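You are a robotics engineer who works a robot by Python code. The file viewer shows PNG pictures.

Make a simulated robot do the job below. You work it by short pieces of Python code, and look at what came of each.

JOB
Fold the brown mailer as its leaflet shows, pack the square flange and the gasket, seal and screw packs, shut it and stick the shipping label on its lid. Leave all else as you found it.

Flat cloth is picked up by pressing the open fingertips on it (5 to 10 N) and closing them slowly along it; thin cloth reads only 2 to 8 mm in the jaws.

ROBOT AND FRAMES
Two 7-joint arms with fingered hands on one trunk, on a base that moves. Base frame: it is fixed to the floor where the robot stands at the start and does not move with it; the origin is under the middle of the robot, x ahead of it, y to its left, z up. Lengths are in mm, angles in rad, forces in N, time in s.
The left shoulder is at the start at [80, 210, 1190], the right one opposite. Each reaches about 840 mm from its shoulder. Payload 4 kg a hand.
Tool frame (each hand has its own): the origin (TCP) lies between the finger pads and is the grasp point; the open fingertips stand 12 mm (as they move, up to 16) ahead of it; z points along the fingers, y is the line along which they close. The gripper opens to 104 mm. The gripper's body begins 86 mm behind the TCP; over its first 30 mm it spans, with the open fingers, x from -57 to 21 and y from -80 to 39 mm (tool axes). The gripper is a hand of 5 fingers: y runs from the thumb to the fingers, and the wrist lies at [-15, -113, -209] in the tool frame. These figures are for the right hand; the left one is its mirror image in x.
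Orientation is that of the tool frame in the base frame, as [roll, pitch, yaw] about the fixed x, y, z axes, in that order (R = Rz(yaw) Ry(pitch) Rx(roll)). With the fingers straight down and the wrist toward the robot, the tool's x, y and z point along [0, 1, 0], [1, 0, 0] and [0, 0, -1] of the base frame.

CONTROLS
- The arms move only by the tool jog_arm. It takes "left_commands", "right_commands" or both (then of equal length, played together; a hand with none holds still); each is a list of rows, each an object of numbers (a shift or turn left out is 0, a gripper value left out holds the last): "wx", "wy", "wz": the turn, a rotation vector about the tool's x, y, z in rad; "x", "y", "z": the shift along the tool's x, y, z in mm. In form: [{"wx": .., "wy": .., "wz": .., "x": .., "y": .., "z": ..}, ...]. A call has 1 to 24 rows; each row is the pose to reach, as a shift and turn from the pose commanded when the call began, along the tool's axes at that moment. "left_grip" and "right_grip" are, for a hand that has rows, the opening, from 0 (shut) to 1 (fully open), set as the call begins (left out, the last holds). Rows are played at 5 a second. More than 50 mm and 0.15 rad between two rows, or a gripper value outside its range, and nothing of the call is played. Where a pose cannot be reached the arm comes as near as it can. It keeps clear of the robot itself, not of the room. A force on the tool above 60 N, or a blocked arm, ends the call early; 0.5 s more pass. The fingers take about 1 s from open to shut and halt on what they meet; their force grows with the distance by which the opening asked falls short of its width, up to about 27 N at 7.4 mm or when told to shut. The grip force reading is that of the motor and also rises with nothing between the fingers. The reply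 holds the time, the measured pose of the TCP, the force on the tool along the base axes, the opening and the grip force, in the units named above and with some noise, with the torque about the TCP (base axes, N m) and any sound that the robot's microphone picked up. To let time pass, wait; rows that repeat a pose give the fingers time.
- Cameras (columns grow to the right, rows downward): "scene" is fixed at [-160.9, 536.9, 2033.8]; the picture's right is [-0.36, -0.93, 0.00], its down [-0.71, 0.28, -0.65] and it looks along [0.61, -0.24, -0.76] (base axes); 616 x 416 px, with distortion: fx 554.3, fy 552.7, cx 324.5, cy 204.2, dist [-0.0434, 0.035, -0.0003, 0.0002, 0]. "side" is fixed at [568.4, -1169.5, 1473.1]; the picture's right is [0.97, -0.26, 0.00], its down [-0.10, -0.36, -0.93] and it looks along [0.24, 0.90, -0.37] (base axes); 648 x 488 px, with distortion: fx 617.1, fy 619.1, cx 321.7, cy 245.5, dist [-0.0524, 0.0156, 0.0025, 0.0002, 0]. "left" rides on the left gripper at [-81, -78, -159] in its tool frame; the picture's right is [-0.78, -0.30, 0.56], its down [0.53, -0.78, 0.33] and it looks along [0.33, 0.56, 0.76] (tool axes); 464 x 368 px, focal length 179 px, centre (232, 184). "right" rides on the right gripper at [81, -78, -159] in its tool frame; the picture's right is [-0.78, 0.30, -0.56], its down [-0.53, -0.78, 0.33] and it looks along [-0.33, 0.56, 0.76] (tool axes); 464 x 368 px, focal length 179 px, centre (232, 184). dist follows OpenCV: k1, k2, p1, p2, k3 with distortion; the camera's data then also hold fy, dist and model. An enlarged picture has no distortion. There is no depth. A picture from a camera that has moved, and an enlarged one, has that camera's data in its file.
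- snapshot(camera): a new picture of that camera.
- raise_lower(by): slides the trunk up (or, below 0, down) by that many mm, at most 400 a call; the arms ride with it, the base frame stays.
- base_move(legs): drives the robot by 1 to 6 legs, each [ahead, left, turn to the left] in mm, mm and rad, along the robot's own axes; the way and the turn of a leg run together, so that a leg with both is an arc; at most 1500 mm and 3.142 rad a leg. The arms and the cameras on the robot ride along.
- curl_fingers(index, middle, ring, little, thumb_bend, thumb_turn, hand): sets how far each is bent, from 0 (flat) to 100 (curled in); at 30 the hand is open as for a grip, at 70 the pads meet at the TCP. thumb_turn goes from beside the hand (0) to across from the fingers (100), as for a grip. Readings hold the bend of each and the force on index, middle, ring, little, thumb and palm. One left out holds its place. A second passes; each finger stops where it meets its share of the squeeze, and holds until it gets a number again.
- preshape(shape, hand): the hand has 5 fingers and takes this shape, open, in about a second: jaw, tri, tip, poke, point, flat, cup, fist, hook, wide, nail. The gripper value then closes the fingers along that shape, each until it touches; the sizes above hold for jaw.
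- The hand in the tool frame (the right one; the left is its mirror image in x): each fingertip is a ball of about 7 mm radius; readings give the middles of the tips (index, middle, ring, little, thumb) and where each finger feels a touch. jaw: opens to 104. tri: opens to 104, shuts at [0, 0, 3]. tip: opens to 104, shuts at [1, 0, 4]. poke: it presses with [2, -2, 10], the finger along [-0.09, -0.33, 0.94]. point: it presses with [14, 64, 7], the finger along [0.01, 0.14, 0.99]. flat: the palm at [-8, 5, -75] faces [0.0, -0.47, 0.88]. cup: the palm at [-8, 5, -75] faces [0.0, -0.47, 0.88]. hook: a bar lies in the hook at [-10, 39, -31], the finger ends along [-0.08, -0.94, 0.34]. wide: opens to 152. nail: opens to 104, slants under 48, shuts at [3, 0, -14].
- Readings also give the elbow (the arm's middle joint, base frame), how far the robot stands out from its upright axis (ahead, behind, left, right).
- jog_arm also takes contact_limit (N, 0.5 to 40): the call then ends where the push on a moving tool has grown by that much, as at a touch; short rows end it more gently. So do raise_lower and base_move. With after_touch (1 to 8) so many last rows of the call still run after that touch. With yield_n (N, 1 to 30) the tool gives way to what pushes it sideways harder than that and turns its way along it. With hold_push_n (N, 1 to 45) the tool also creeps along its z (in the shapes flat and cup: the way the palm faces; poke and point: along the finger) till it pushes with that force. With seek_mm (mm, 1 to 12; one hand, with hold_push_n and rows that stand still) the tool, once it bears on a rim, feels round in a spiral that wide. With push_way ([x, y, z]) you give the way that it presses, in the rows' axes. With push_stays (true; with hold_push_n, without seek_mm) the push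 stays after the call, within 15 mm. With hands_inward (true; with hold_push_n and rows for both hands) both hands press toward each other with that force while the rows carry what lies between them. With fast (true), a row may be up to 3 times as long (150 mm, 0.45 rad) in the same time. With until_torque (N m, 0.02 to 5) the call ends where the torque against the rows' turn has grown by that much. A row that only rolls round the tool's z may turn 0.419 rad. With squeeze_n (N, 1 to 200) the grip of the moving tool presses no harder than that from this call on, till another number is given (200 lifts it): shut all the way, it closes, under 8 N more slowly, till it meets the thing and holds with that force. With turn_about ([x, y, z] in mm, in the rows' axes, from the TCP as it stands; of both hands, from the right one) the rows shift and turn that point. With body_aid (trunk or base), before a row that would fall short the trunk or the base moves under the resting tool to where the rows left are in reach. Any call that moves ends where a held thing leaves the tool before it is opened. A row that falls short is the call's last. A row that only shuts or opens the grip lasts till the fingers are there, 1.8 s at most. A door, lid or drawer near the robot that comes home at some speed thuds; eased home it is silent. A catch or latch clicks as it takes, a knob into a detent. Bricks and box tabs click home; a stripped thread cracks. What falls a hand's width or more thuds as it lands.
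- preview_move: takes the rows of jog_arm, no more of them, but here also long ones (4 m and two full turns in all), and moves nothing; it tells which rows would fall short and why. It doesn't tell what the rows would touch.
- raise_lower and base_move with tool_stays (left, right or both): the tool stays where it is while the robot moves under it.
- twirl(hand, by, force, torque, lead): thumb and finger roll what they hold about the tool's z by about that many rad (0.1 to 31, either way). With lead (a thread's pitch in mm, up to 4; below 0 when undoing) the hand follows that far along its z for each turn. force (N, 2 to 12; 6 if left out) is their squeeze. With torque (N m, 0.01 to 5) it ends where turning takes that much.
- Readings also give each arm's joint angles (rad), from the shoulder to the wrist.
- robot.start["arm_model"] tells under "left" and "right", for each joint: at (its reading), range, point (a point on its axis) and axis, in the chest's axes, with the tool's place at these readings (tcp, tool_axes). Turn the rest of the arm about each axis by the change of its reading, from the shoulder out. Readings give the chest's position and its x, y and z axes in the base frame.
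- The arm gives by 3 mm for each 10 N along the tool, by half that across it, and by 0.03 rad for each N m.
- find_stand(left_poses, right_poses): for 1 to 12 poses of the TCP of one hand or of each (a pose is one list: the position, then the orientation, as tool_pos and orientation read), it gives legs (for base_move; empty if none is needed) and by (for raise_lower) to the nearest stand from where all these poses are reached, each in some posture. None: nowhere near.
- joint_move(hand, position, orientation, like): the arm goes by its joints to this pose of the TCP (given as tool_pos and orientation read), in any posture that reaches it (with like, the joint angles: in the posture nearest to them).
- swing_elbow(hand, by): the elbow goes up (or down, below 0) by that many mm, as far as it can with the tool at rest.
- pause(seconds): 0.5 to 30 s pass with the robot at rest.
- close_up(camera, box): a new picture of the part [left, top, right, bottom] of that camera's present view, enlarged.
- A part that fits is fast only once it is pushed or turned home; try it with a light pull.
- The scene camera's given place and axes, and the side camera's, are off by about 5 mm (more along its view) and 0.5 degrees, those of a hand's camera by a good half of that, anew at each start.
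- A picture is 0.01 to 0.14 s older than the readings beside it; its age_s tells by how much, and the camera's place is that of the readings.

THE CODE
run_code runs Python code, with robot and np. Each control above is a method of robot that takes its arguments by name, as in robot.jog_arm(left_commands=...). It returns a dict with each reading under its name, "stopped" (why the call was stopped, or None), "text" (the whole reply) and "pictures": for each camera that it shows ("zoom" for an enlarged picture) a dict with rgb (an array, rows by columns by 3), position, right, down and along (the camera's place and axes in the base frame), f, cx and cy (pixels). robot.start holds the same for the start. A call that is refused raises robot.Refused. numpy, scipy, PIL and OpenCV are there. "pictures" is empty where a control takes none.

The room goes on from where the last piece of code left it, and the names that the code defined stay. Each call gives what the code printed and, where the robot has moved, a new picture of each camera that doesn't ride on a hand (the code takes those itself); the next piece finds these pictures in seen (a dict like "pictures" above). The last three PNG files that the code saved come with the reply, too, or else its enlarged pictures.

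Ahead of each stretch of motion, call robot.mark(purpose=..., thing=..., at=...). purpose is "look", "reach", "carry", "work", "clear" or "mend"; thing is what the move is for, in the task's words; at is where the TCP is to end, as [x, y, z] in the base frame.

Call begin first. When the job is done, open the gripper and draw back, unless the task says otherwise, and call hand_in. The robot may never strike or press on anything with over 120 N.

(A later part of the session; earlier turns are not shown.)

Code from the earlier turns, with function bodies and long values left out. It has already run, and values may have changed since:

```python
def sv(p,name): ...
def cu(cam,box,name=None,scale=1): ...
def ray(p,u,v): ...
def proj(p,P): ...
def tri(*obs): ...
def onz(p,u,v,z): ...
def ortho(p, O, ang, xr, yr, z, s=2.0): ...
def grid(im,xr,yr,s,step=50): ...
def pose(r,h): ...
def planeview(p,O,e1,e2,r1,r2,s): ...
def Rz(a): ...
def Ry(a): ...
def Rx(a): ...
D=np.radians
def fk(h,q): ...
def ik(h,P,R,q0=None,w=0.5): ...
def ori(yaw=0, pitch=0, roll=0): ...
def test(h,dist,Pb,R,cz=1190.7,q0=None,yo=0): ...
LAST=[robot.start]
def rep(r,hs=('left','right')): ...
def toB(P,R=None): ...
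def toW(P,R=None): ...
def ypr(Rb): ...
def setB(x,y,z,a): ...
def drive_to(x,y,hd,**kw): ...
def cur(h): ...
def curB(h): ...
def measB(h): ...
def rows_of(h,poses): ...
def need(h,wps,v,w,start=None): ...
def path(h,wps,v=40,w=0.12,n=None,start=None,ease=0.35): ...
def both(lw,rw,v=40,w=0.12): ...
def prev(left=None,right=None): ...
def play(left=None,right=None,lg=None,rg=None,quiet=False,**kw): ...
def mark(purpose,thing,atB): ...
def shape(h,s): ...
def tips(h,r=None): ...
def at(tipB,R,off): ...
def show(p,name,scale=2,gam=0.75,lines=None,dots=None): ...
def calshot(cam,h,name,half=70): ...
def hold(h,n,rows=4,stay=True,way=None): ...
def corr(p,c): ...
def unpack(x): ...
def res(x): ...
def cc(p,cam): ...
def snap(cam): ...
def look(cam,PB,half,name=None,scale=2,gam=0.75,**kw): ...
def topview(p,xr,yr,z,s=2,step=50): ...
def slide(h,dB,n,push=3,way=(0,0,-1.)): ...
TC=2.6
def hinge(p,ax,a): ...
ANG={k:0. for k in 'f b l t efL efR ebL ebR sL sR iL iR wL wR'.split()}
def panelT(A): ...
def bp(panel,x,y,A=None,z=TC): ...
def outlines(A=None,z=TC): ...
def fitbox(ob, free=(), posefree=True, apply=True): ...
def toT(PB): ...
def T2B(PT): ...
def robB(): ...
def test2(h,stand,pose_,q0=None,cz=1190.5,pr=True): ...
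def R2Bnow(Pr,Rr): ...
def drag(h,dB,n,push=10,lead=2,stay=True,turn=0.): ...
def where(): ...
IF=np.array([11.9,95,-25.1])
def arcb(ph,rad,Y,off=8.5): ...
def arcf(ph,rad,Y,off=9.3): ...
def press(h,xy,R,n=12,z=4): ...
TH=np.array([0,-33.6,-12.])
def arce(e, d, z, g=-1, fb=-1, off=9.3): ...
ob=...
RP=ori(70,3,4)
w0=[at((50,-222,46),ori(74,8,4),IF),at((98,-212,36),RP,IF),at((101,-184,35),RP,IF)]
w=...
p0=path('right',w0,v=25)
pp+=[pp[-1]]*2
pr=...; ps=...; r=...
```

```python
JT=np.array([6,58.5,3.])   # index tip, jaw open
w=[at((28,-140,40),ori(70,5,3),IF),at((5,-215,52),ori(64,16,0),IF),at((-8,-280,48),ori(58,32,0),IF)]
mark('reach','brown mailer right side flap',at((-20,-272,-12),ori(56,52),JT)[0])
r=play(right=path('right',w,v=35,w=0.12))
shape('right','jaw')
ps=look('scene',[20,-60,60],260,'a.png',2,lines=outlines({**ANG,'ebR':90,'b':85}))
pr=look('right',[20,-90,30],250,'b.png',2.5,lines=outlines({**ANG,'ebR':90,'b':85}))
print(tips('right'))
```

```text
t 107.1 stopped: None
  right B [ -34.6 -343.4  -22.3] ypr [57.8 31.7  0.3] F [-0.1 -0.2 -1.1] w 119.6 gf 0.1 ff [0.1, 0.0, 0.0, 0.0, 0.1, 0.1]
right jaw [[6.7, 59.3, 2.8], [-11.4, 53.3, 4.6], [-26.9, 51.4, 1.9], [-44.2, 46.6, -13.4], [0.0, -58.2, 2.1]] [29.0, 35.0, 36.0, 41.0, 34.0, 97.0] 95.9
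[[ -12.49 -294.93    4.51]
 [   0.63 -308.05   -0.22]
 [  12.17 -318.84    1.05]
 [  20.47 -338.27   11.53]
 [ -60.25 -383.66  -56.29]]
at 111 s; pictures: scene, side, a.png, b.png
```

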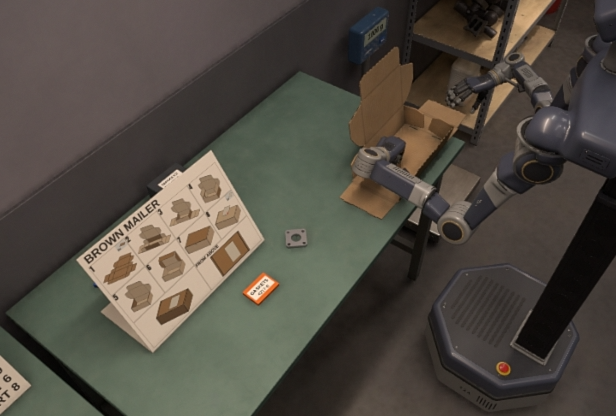

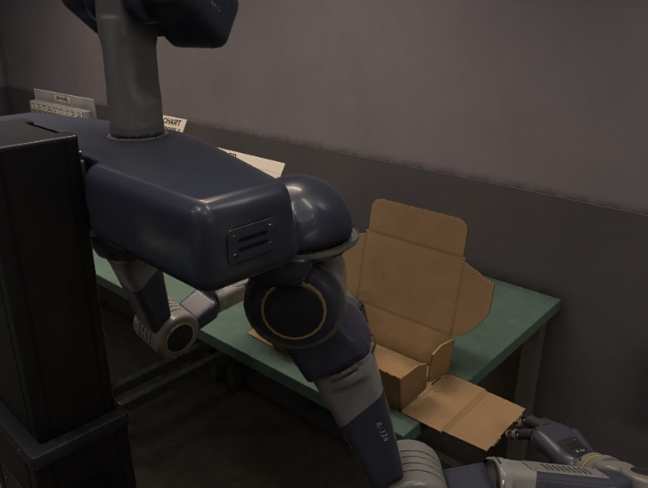

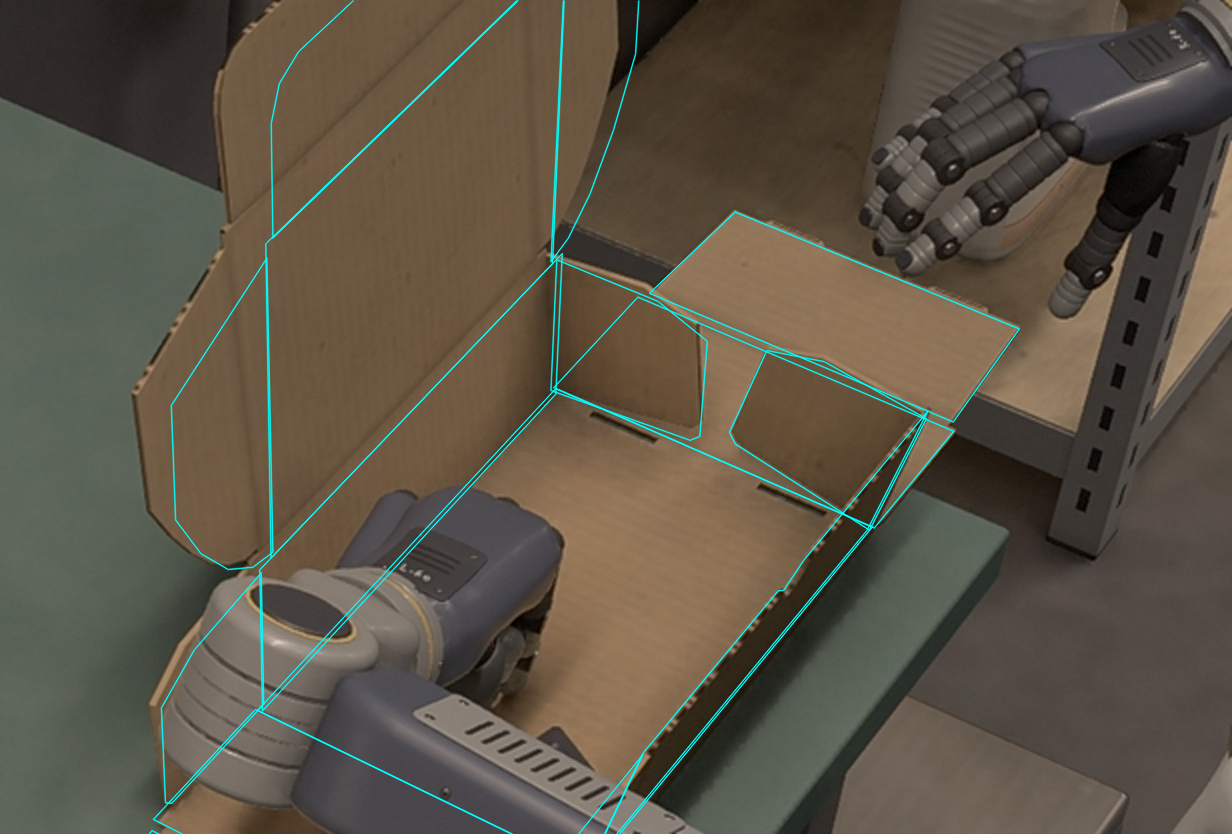

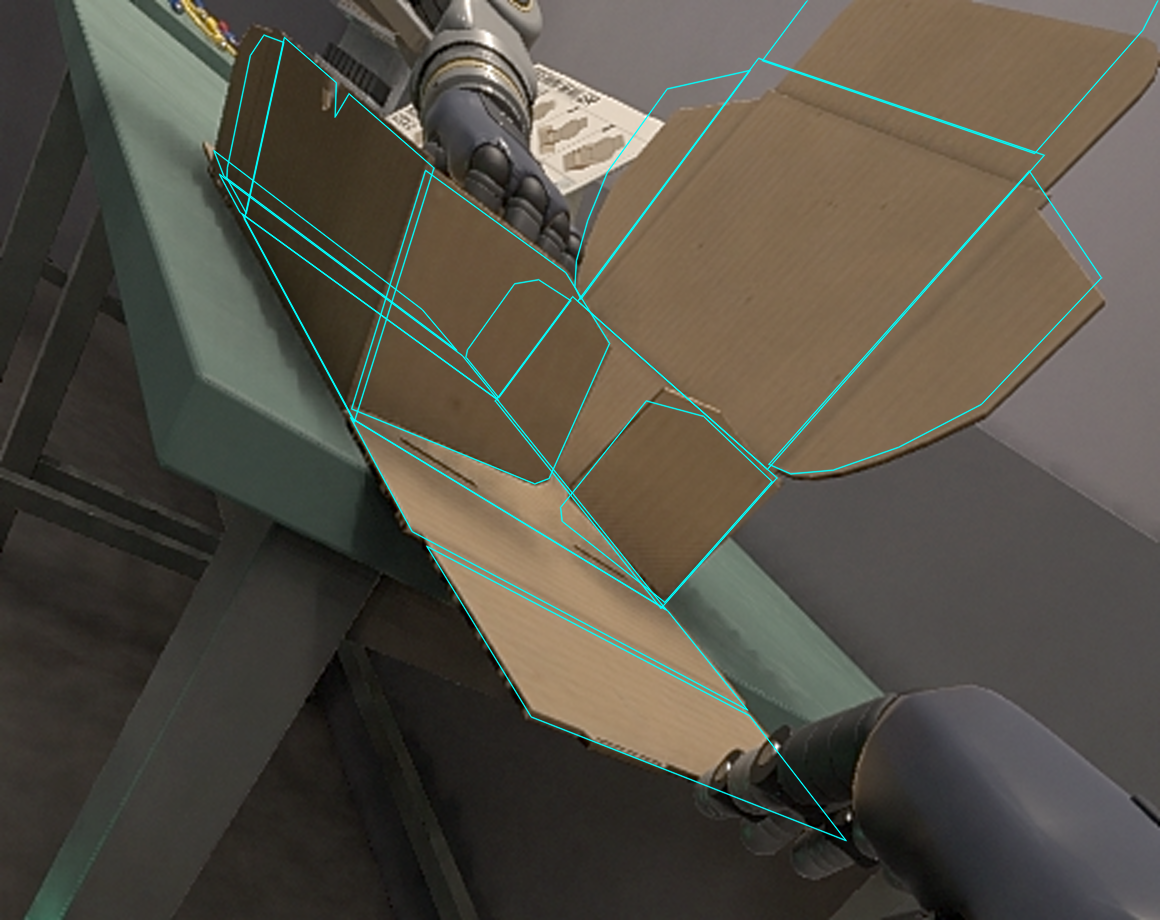

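```python
ob=[(ps,2,'base',41.8,-119.2,TC,624,427),(ps,2,'base',-41.8,-119.2,TC,793,500),(ps,2,'iR',73,-283.6,TC,735,211),(ps,2,'iR',-73,-283.6,TC,1019,328),(ps,2,'wL',279.5,181.6,0,133,393),(ps,2,'l',311,114.5,TC/2,222,228),(ps,2,'efR',-138,-196.5,TC,766,351),(ps,2,'f',-155.4,-123,TC/2,927,413),(ps,2,'ebR',138,-196.5,TC,697,324),(ps,2,'ebL',138,196.5,TC,154,706),
(pr,2.5,'efR',-138,-196.5,0,611,341),(pr,2.5,'iR',-73,-283.6,TC,530,712),(pr,2.5,'ebR',138,-196.5,0,665,390),(pr,2.5,'l',311,-114.5,TC,1050,193)]
ANG.update(ebR=88,b=81)
fitbox(ob,['f','b','l','efR','ebR'])
def arcs(ph,rad,X,g=-1,off=8.5):
    a=D(ph);return np.array([X,g*(125+rad*np.cos(a)+off*np.sin(a)),TC/2+rad*np.sin(a)-off*np.cos(a)])
def arci(ps_,d,X,g=-1,off=8.5):
    a=D(ps_);y=-125+6*np.sin(a/2)+d*np.sin(a)-off*np.cos(a);z=78.3+6*np.cos(a/2)+d*np.cos(a)+off*np.sin(a)
    return np.array([X,-g*y,z])
XJ=-20
wa=[at((-14,-294,-13),ori(60,48),JT),at((-14,-281,-10),ori(62,50),JT)]
wb=[at(arcs(a,rr,X),ori(yw,pt),JT) for a,rr,X,yw,pt in [(6,152,-14,64,50),(20,147,-16,68,48),(40,144,-18,74,43),(60,144,XJ,80,37),(78,144,XJ,85,32),(90,144,XJ,87,28)]]
wc=[at(arci(a,60,XJ),ori(yw,pt),JT) for a,yw,pt in [(22,88,24),(45,89,18),(68,90,11),(90,90,6),(108,90,2)]]
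r=prev(right=wa+wb+wc)
(x,y),h=robB();q=LAST[0]['right_joint angles']
for w in wa+wb+wc: q=test2('right',(x,y,h),w,q)
```

```text
shift [-1.28  0.08] turn 0.18 {'f': np.float64(79.5), 'b': np.float64(79.8), 'l': np.float64(0.9), 'efR': np.float64(89.1), 'ebR': np.float64(90.9)} res [0.6 1.  0.5 0.5 0.3 1.5 0.6 1.9 1.2 0.4 1.2 1.  2.4 1.1]
preview: every row is in reach
right fingertips at the last pose, as now bent (base frame): [[952.0, -249.0, 871.0], [967.0, -239.0, 870.0], [980.0, -230.0, 874.0], [996.0, -223.0, 893.0], [1023.0, -345.0, 870.0]]
right [ -29. -333.  -54.] q [ 0.82  0.74  0.01  0.22  1.29 -1.79 -2.22] err 0.0 0.000 elbow [-300. -346.  156.] wrist [-132. -541.    1.]
right [ -27. -319.  -53.] q [ 0.79  0.77  0.01  0.14  1.3  -1.81 -2.27] err 0.0 0.000 elbow [-292. -347.  162.] wrist [-124. -532.   -5.]
right [ -26. -316.  -34.] q [ 0.78  0.73  0.02  0.29  1.31 -1.85 -2.17] err 0.0 0.000 elbow [-297. -337.  153.] wrist [-115. -532.   13.]
right [ -26. -307.    2.] q [ 0.74  0.67  0.01  0.55  1.33 -1.91 -1.98] err 0.0 0.000 elbow [-302. -323.  143.] wrist [ -99. -527.   58.]
right [ -25. -286.   50.] q [ 0.68  0.64 -0.01  0.82  1.34 -1.97 -1.77] err 0.0 0.000 elbow [-300. -311.  138.] wrist [ -72. -507.  125.]
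right [ -23. -253.   89.] q [ 0.6   0.65 -0.05  1.02  1.34 -2.   -1.6 ] err 0.0 0.000 elbow [-291. -303.  140.] wrist [ -45. -469.  188.]
right [ -18. -215.  112.] q [ 0.51  0.67 -0.09  1.13  1.32 -2.   -1.48] err 0.0 0.000 elbow [-280. -294.  143.] wrist [ -22. -422.  229.]
right [ -17. -187.  120.] q [ 0.45  0.67 -0.13  1.21  1.3  -1.98 -1.41] err 0.0 0.000 elbow [-274. -287.  143.] wrist [ -12. -386.  252.]
right [ -16. -164.  122.] q [ 0.41  0.67 -0.16  1.27  1.26 -1.95 -1.36] err 0.0 0.000 elbow [-271. -280.  143.] wrist [  -8. -353.  267.]
right [ -15. -143.  117.] q [ 0.36  0.67 -0.22  1.32  1.18 -1.92 -1.31] err 0.0 0.000 elbow [-267. -274.  144.] wrist [  -3. -316.  281.]
right [ -14. -127.  105.] q [ 0.31  0.68 -0.28  1.35  1.09 -1.89 -1.27] err 0.0 0.000 elbow [-263. -269.  145.] wrist [   1. -278.  289.]
right [ -14. -119.   88.] q [ 0.29  0.66 -0.33  1.36  1.01 -1.86 -1.26] err 0.0 0.000 elbow [-264. -265.  143.] wrist [   1. -254.  284.]
right [ -14. -119.   72.] q [ 0.28  0.65 -0.36  1.36  0.95 -1.84 -1.26] err 0.0 0.000 elbow [-266. -263.  142.] wrist [   1. -240.  277.]
at 113 s; pictures: scene, side
```

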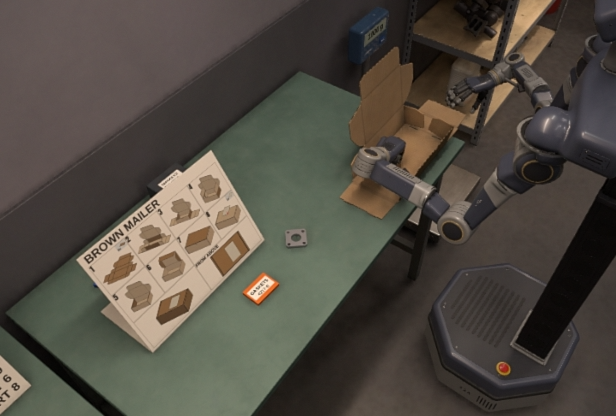

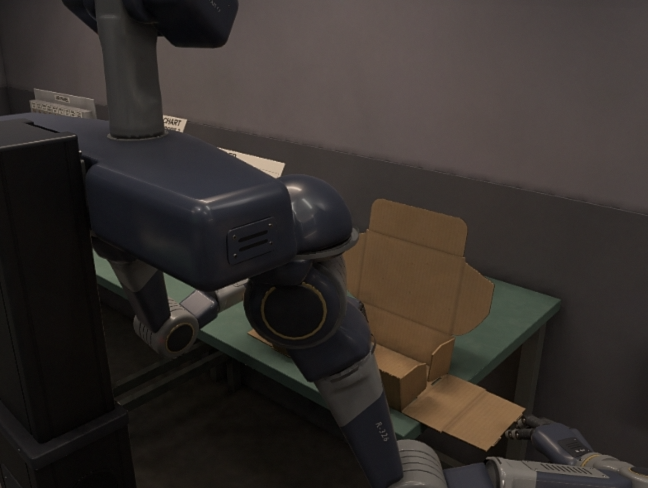

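```python
r=play(right=path('right',wa,v=12,w=0.1),quiet=True)
mark('work','brown mailer right side wall',wb[-1][0])
r=play(right=path('right',wb,v=18,w=0.09))
print(tips('right')[[0,1,2,4]],r.get('right_touch'),r['left_force'])
ps=look('scene',[0,-60,70],240,'a.png',2,lines=outlines({**ANG,'sR':90}))
pr=look('right',[0,-110,70],220,'b.png',2.5,lines=outlines({**ANG,'sR':90}))
pl=look('left',[0,-120,70],160,'c.png',2.5)
```

```text
t 120.1 stopped: None
  right B [ -16.2 -186.9  121.1] ypr [87.1 28.1 -0.2] F [-0.3  0.2 -0.3] w 95.3 gf 0.0 ff [0.8, 0.0, 0.1, 0.0, 0.1, 0.0]
[[ -19.3  -132.22  147.2 ]
 [  -2.54 -133.64  145.94]
 [  13.35 -135.93  148.94]
 [ -18.65 -239.22   92.09]] [[10.1, 65.9, 6.6], None, None, None, None] [4.4, -1.5, 19.4]
at 124 s; pictures: scene, side, a.png, b.png, c.png
```

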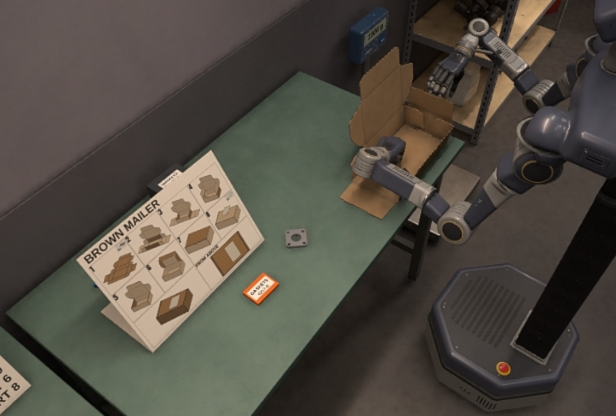

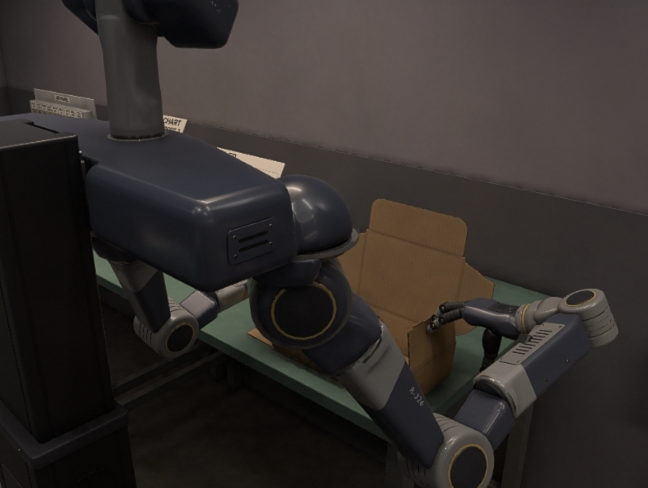

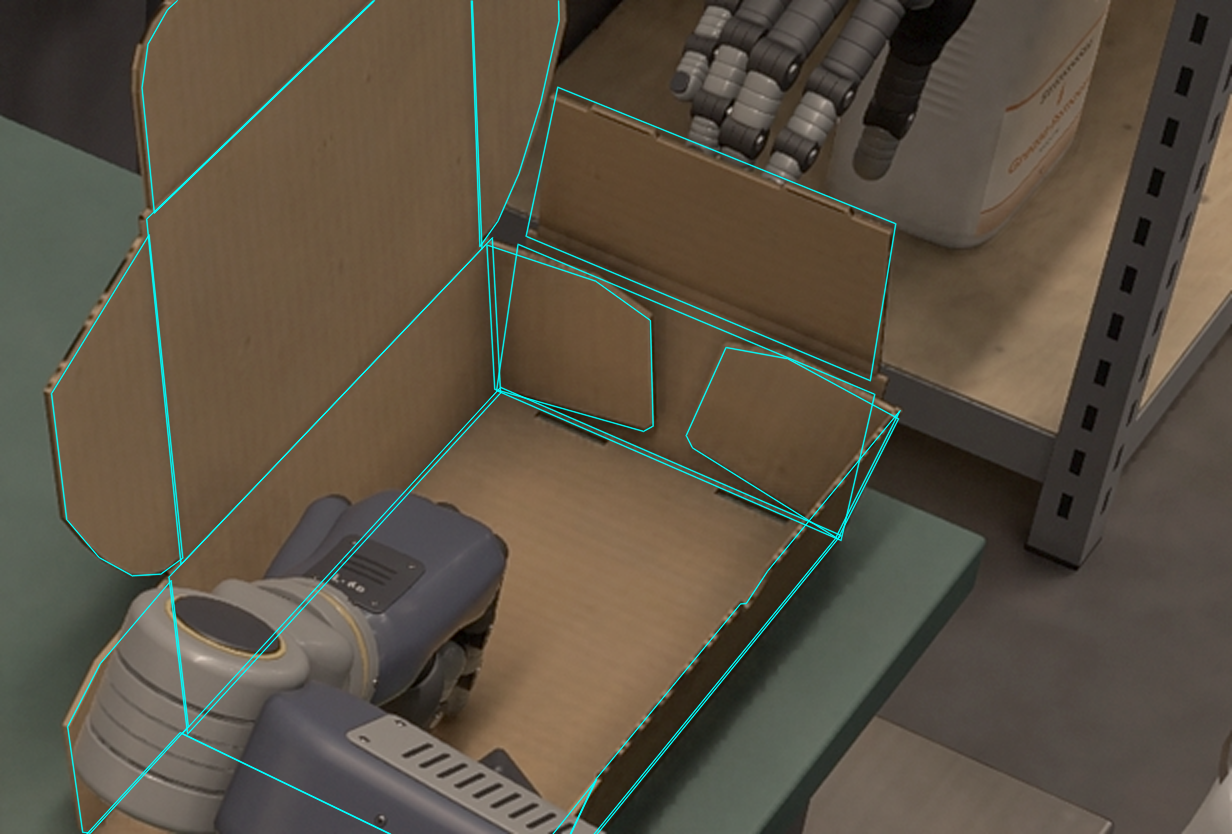

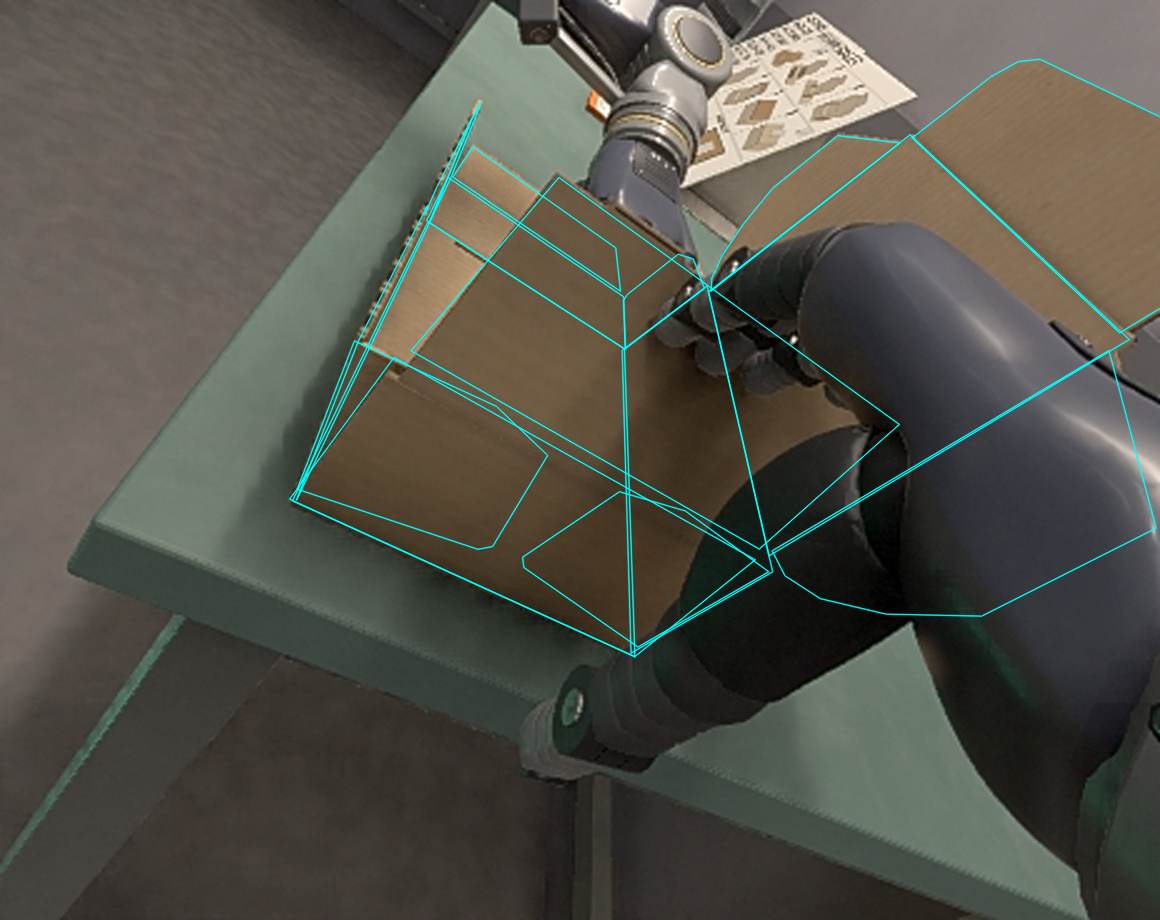

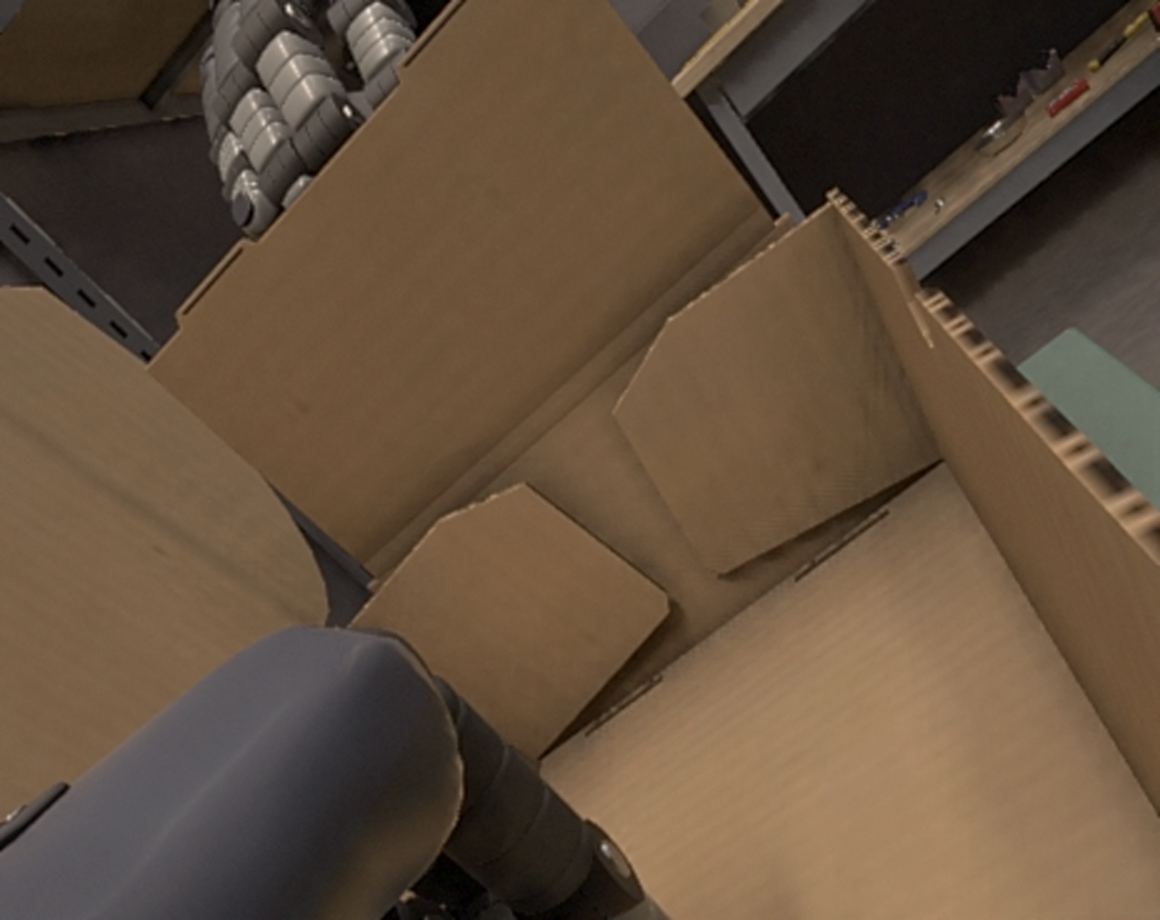

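```python
mark('work','brown mailer right side wall',[-14,-121,24])
r=play(right=path('right',wc,v=14,w=0.08))
print(tips('right')[[0,1,2,4]],r.get('right_touch'),r['left_force'])
ps=look('scene',[0,-60,70],200,'a.png',2,lines=outlines({**ANG,'sR':90,'iR':108}))
pr=look('right',[0,-110,70],180,'b.png',2.5,lines=outlines({**ANG,'sR':90,'iR':108}))
pl=look('left',[0,-120,60],160,'c.png',2.5)
```

```text
t 127.3 stopped: None
  right B [ -13.1 -117.4   76.3] ypr [89.8  2.4 -0.2] F [ 0.5 -1.6  5.7] w 97.1 gf 0.1 ff [1.1, 4.4, 0.0, 0.0, 0.0, 0.1]
[[ -18.26  -59.31   76.06]
 [  -1.55  -56.36   75.83]
 [  14.14  -57.05   78.96]
 [ -13.08 -177.2    72.85]] [[6.1, 57.3, 7.6], [-10.1, 63.6, 10.8], None, None, None] [5.3, -1.3, 18.3]
at 132 s; pictures: scene, side, a.png, b.png, c.png
```

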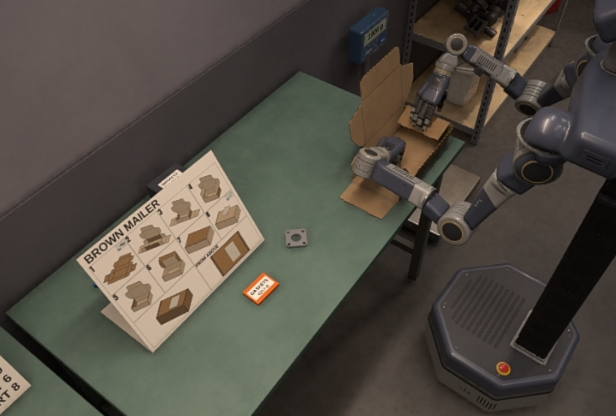

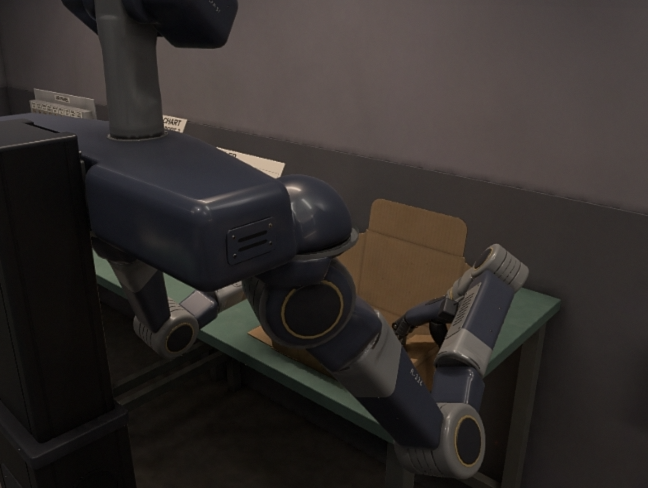

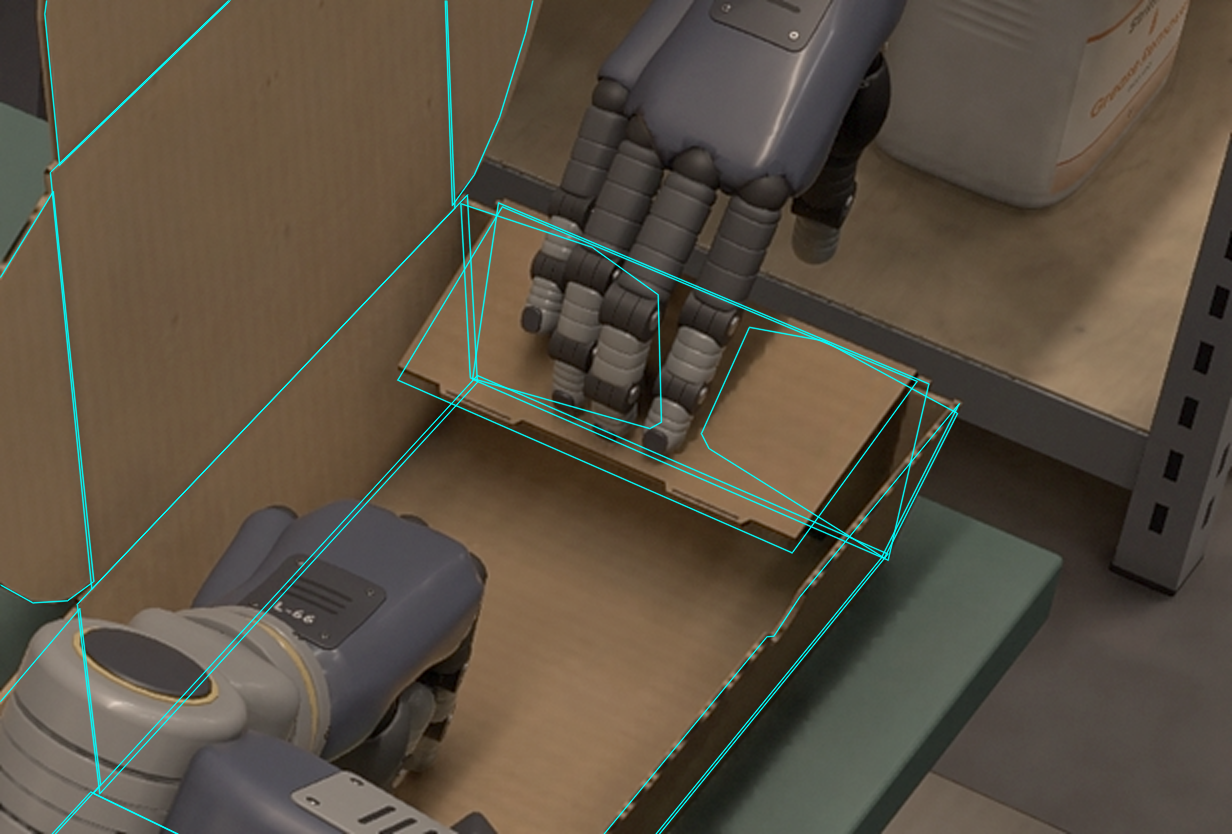

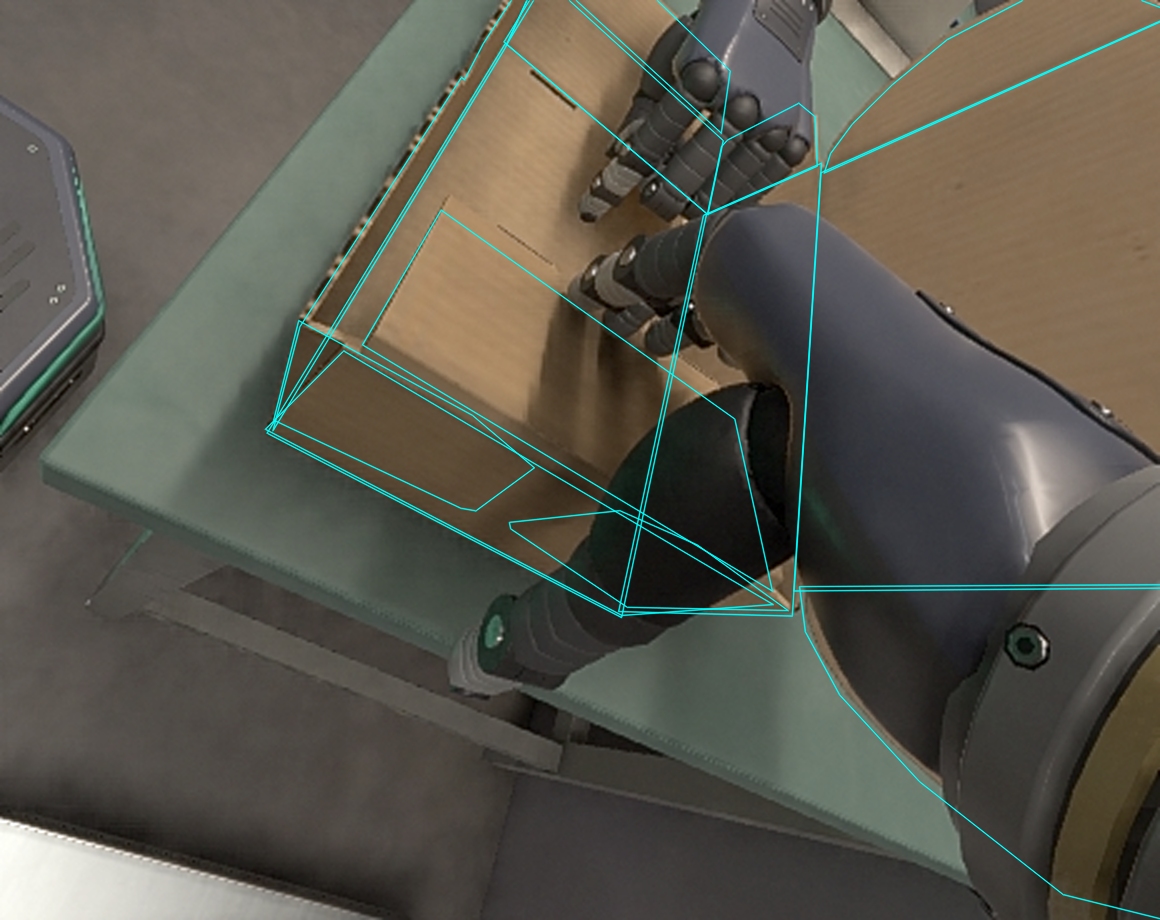

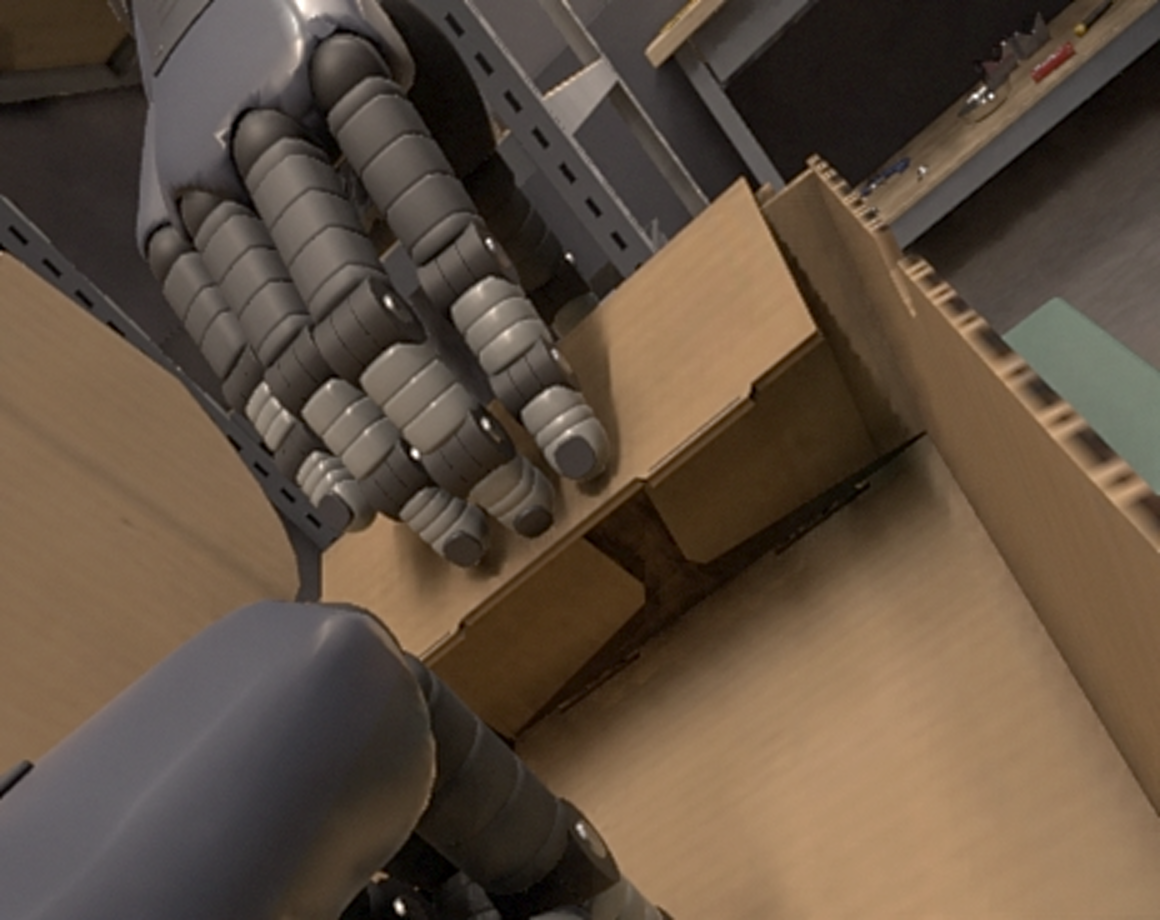

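```python
ob=[(ps,2,'iR',73,-283.6,0,399,366),(ps,2,'iR',-73,-283.6,0,796,537),(ps,2,'f',-155.4,-123,TC/2,957,405),(ps,2,'l',311,114.5,TC/2,48,171),(ps,2,'sR',-80,-202.5,TC/2,924,378),
(pl,2.5,'iR',-73,-283.6,0,817,332),(pl,2.5,'efR',-84,-195,TC,692,562),(pl,2.5,'ebR',84,-195,TC,645,592),(pl,2.5,'f',-155.4,-123,TC/2,815,162),(pl,2.5,'base',-79,-123,TC,925,437),(pl,2.5,'base',79,-123,TC,517,738),(pl,2.5,'base',-41.8,-119.2,TC,823,520),(pl,2.5,'base',41.8,-119.2,TC,598,683),
(pr,2.5,'iR',-73,-283.6,0,448,199),(pr,2.5,'f',-155.4,-123,TC/2,303,317),(pr,2.5,'base',-41.8,119.2,TC,553,89)]
ANG.update(sR=90,iR=105)
fitbox(ob,['f','b','efR','ebR','sR','iR'],apply=False)
p=look('left',[-70,-122,72],45,'a.png',2.5)
p=look('right',[-70,-122,72],45,'b.png',2.5)
p=look('scene',[70,-122,72],60,'c.png',2)
```

```text
shift [-0.34  0.3 ] turn 0.31 {'f': np.float64(80.4), 'b': np.float64(79.7), 'efR': np.float64(95.1), 'ebR': np.float64(94.7), 'sR': np.float64(88.9), 'iR': np.float64(106.1)} res [0.3 0.4 0.9 0.9 2.5 0.2 1.3 1.3 0.7 2.2 2.5 1.2 1.8 0.5 2.7 1.5]
at 137 s; pictures: a.png, b.png, c.png
```

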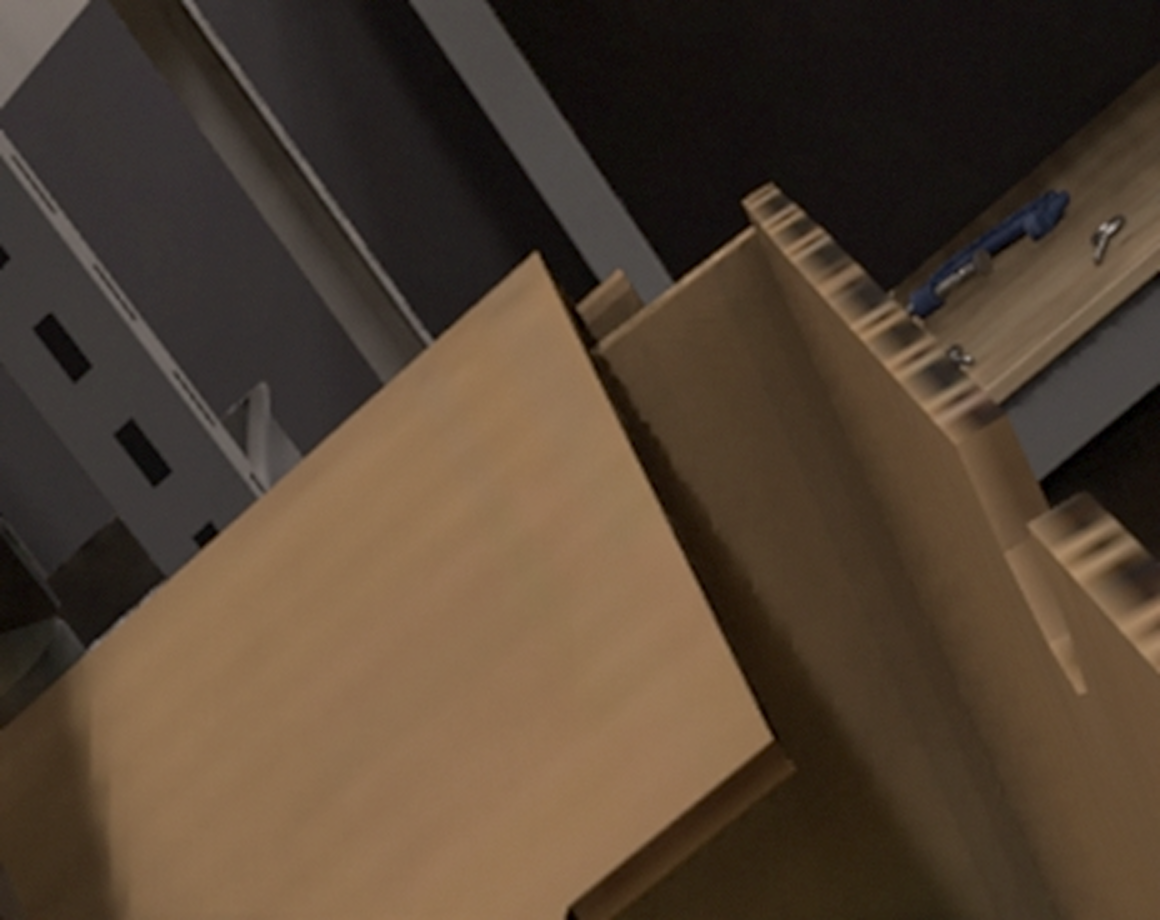

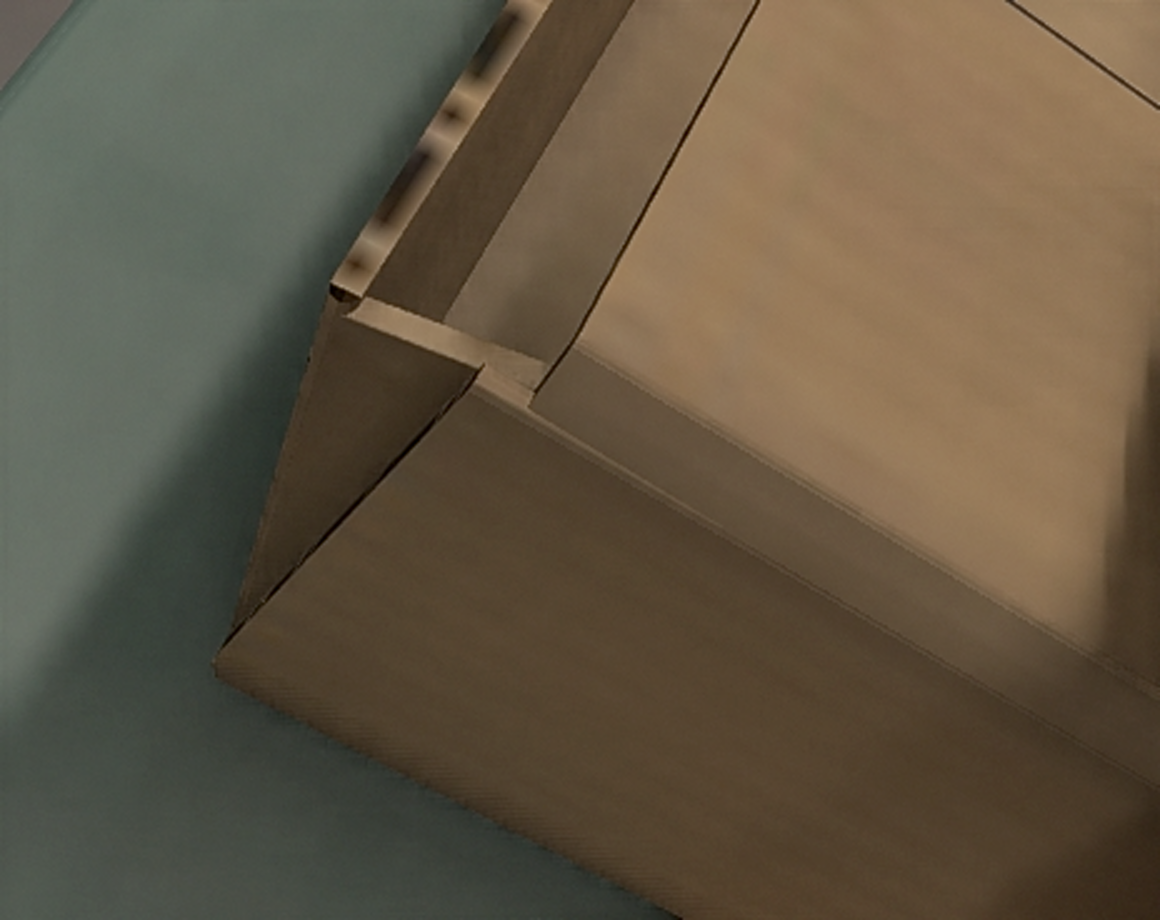

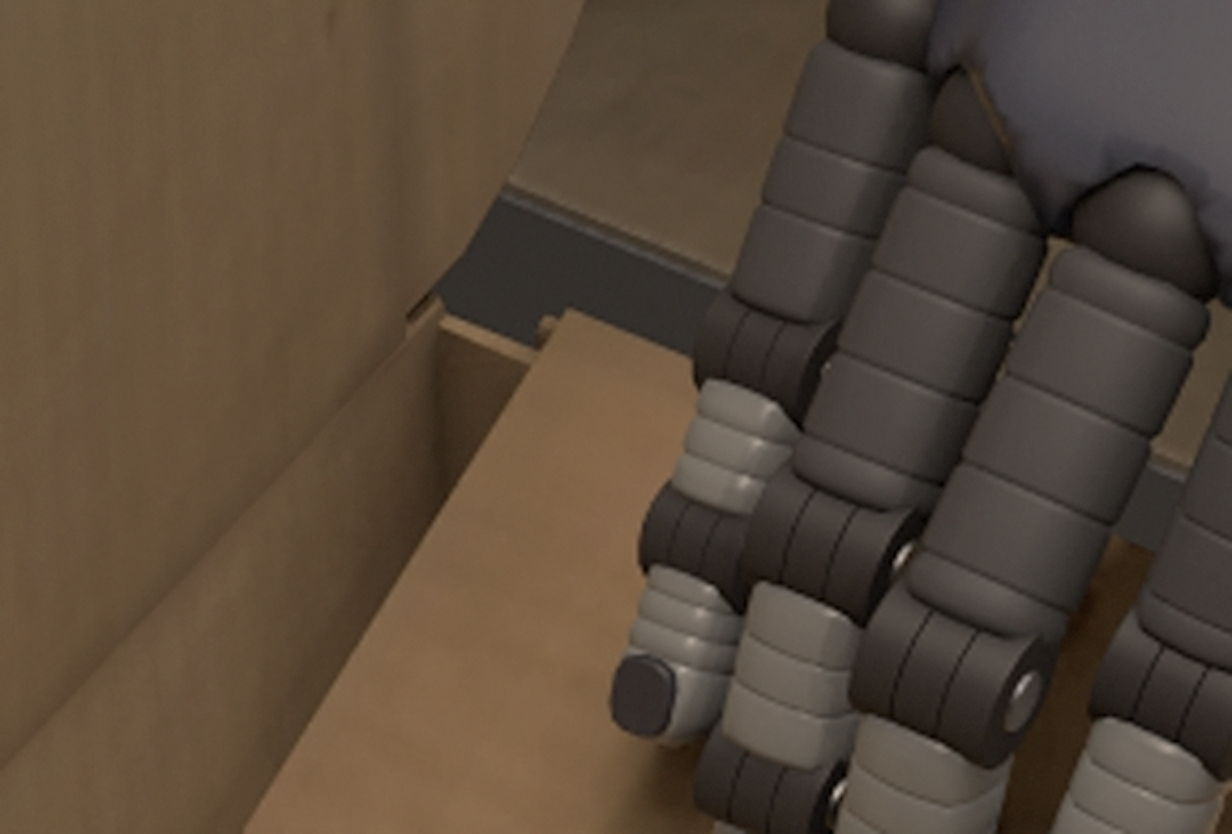

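```python
RS=ori(90,0)
r=play(right=path('right',[(np.array([-14,-103,49.]),RS)],n=4,ease=0.3),rg=0.5)
print(tips('right')[[0,1,2,4]],r.get('right_touch'),r['left_force'],r['right_fingertips'])
ps=look('scene',[0,-60,70],200,'a.png',2,lines=outlines({**ANG,'sR':90,'iR':132}))
pr=look('right',[0,-110,50],150,'b.png',2.5,lines=outlines({**ANG,'sR':90,'iR':132}))
pl=look('left',[0,-120,50],140,'c.png',2.5)
```

```text
t 140.8 stopped: None
  right B [ -13.2 -102.3   50.3] ypr [89.8 -0.5 -0.1] F [ 0.4 -3.1  2.2] w 53.6 gf 8.1 ff [1.5, 0.0, 0.0, 0.0, 3.9, 0.1]
[[ -19.45  -68.77   45.11]
 [  -1.84  -64.53   45.69]
 [  13.84  -69.86   49.35]
 [ -13.68 -133.28   46.97]] [[5.7, 30.4, 7.9], None, None, None, [-0.7, -24.5, 2.8]] [5.3, -0.3, 19.0] [[6.4, 33.5, 4.9], [-11.2, 37.8, 4.3], [-26.9, 32.5, 0.7], [-42.9, 34.1, -12.1], [0.4, -31.0, 3.6]]
at 141 s; pictures: scene, side, a.png, b.png, c.png
```

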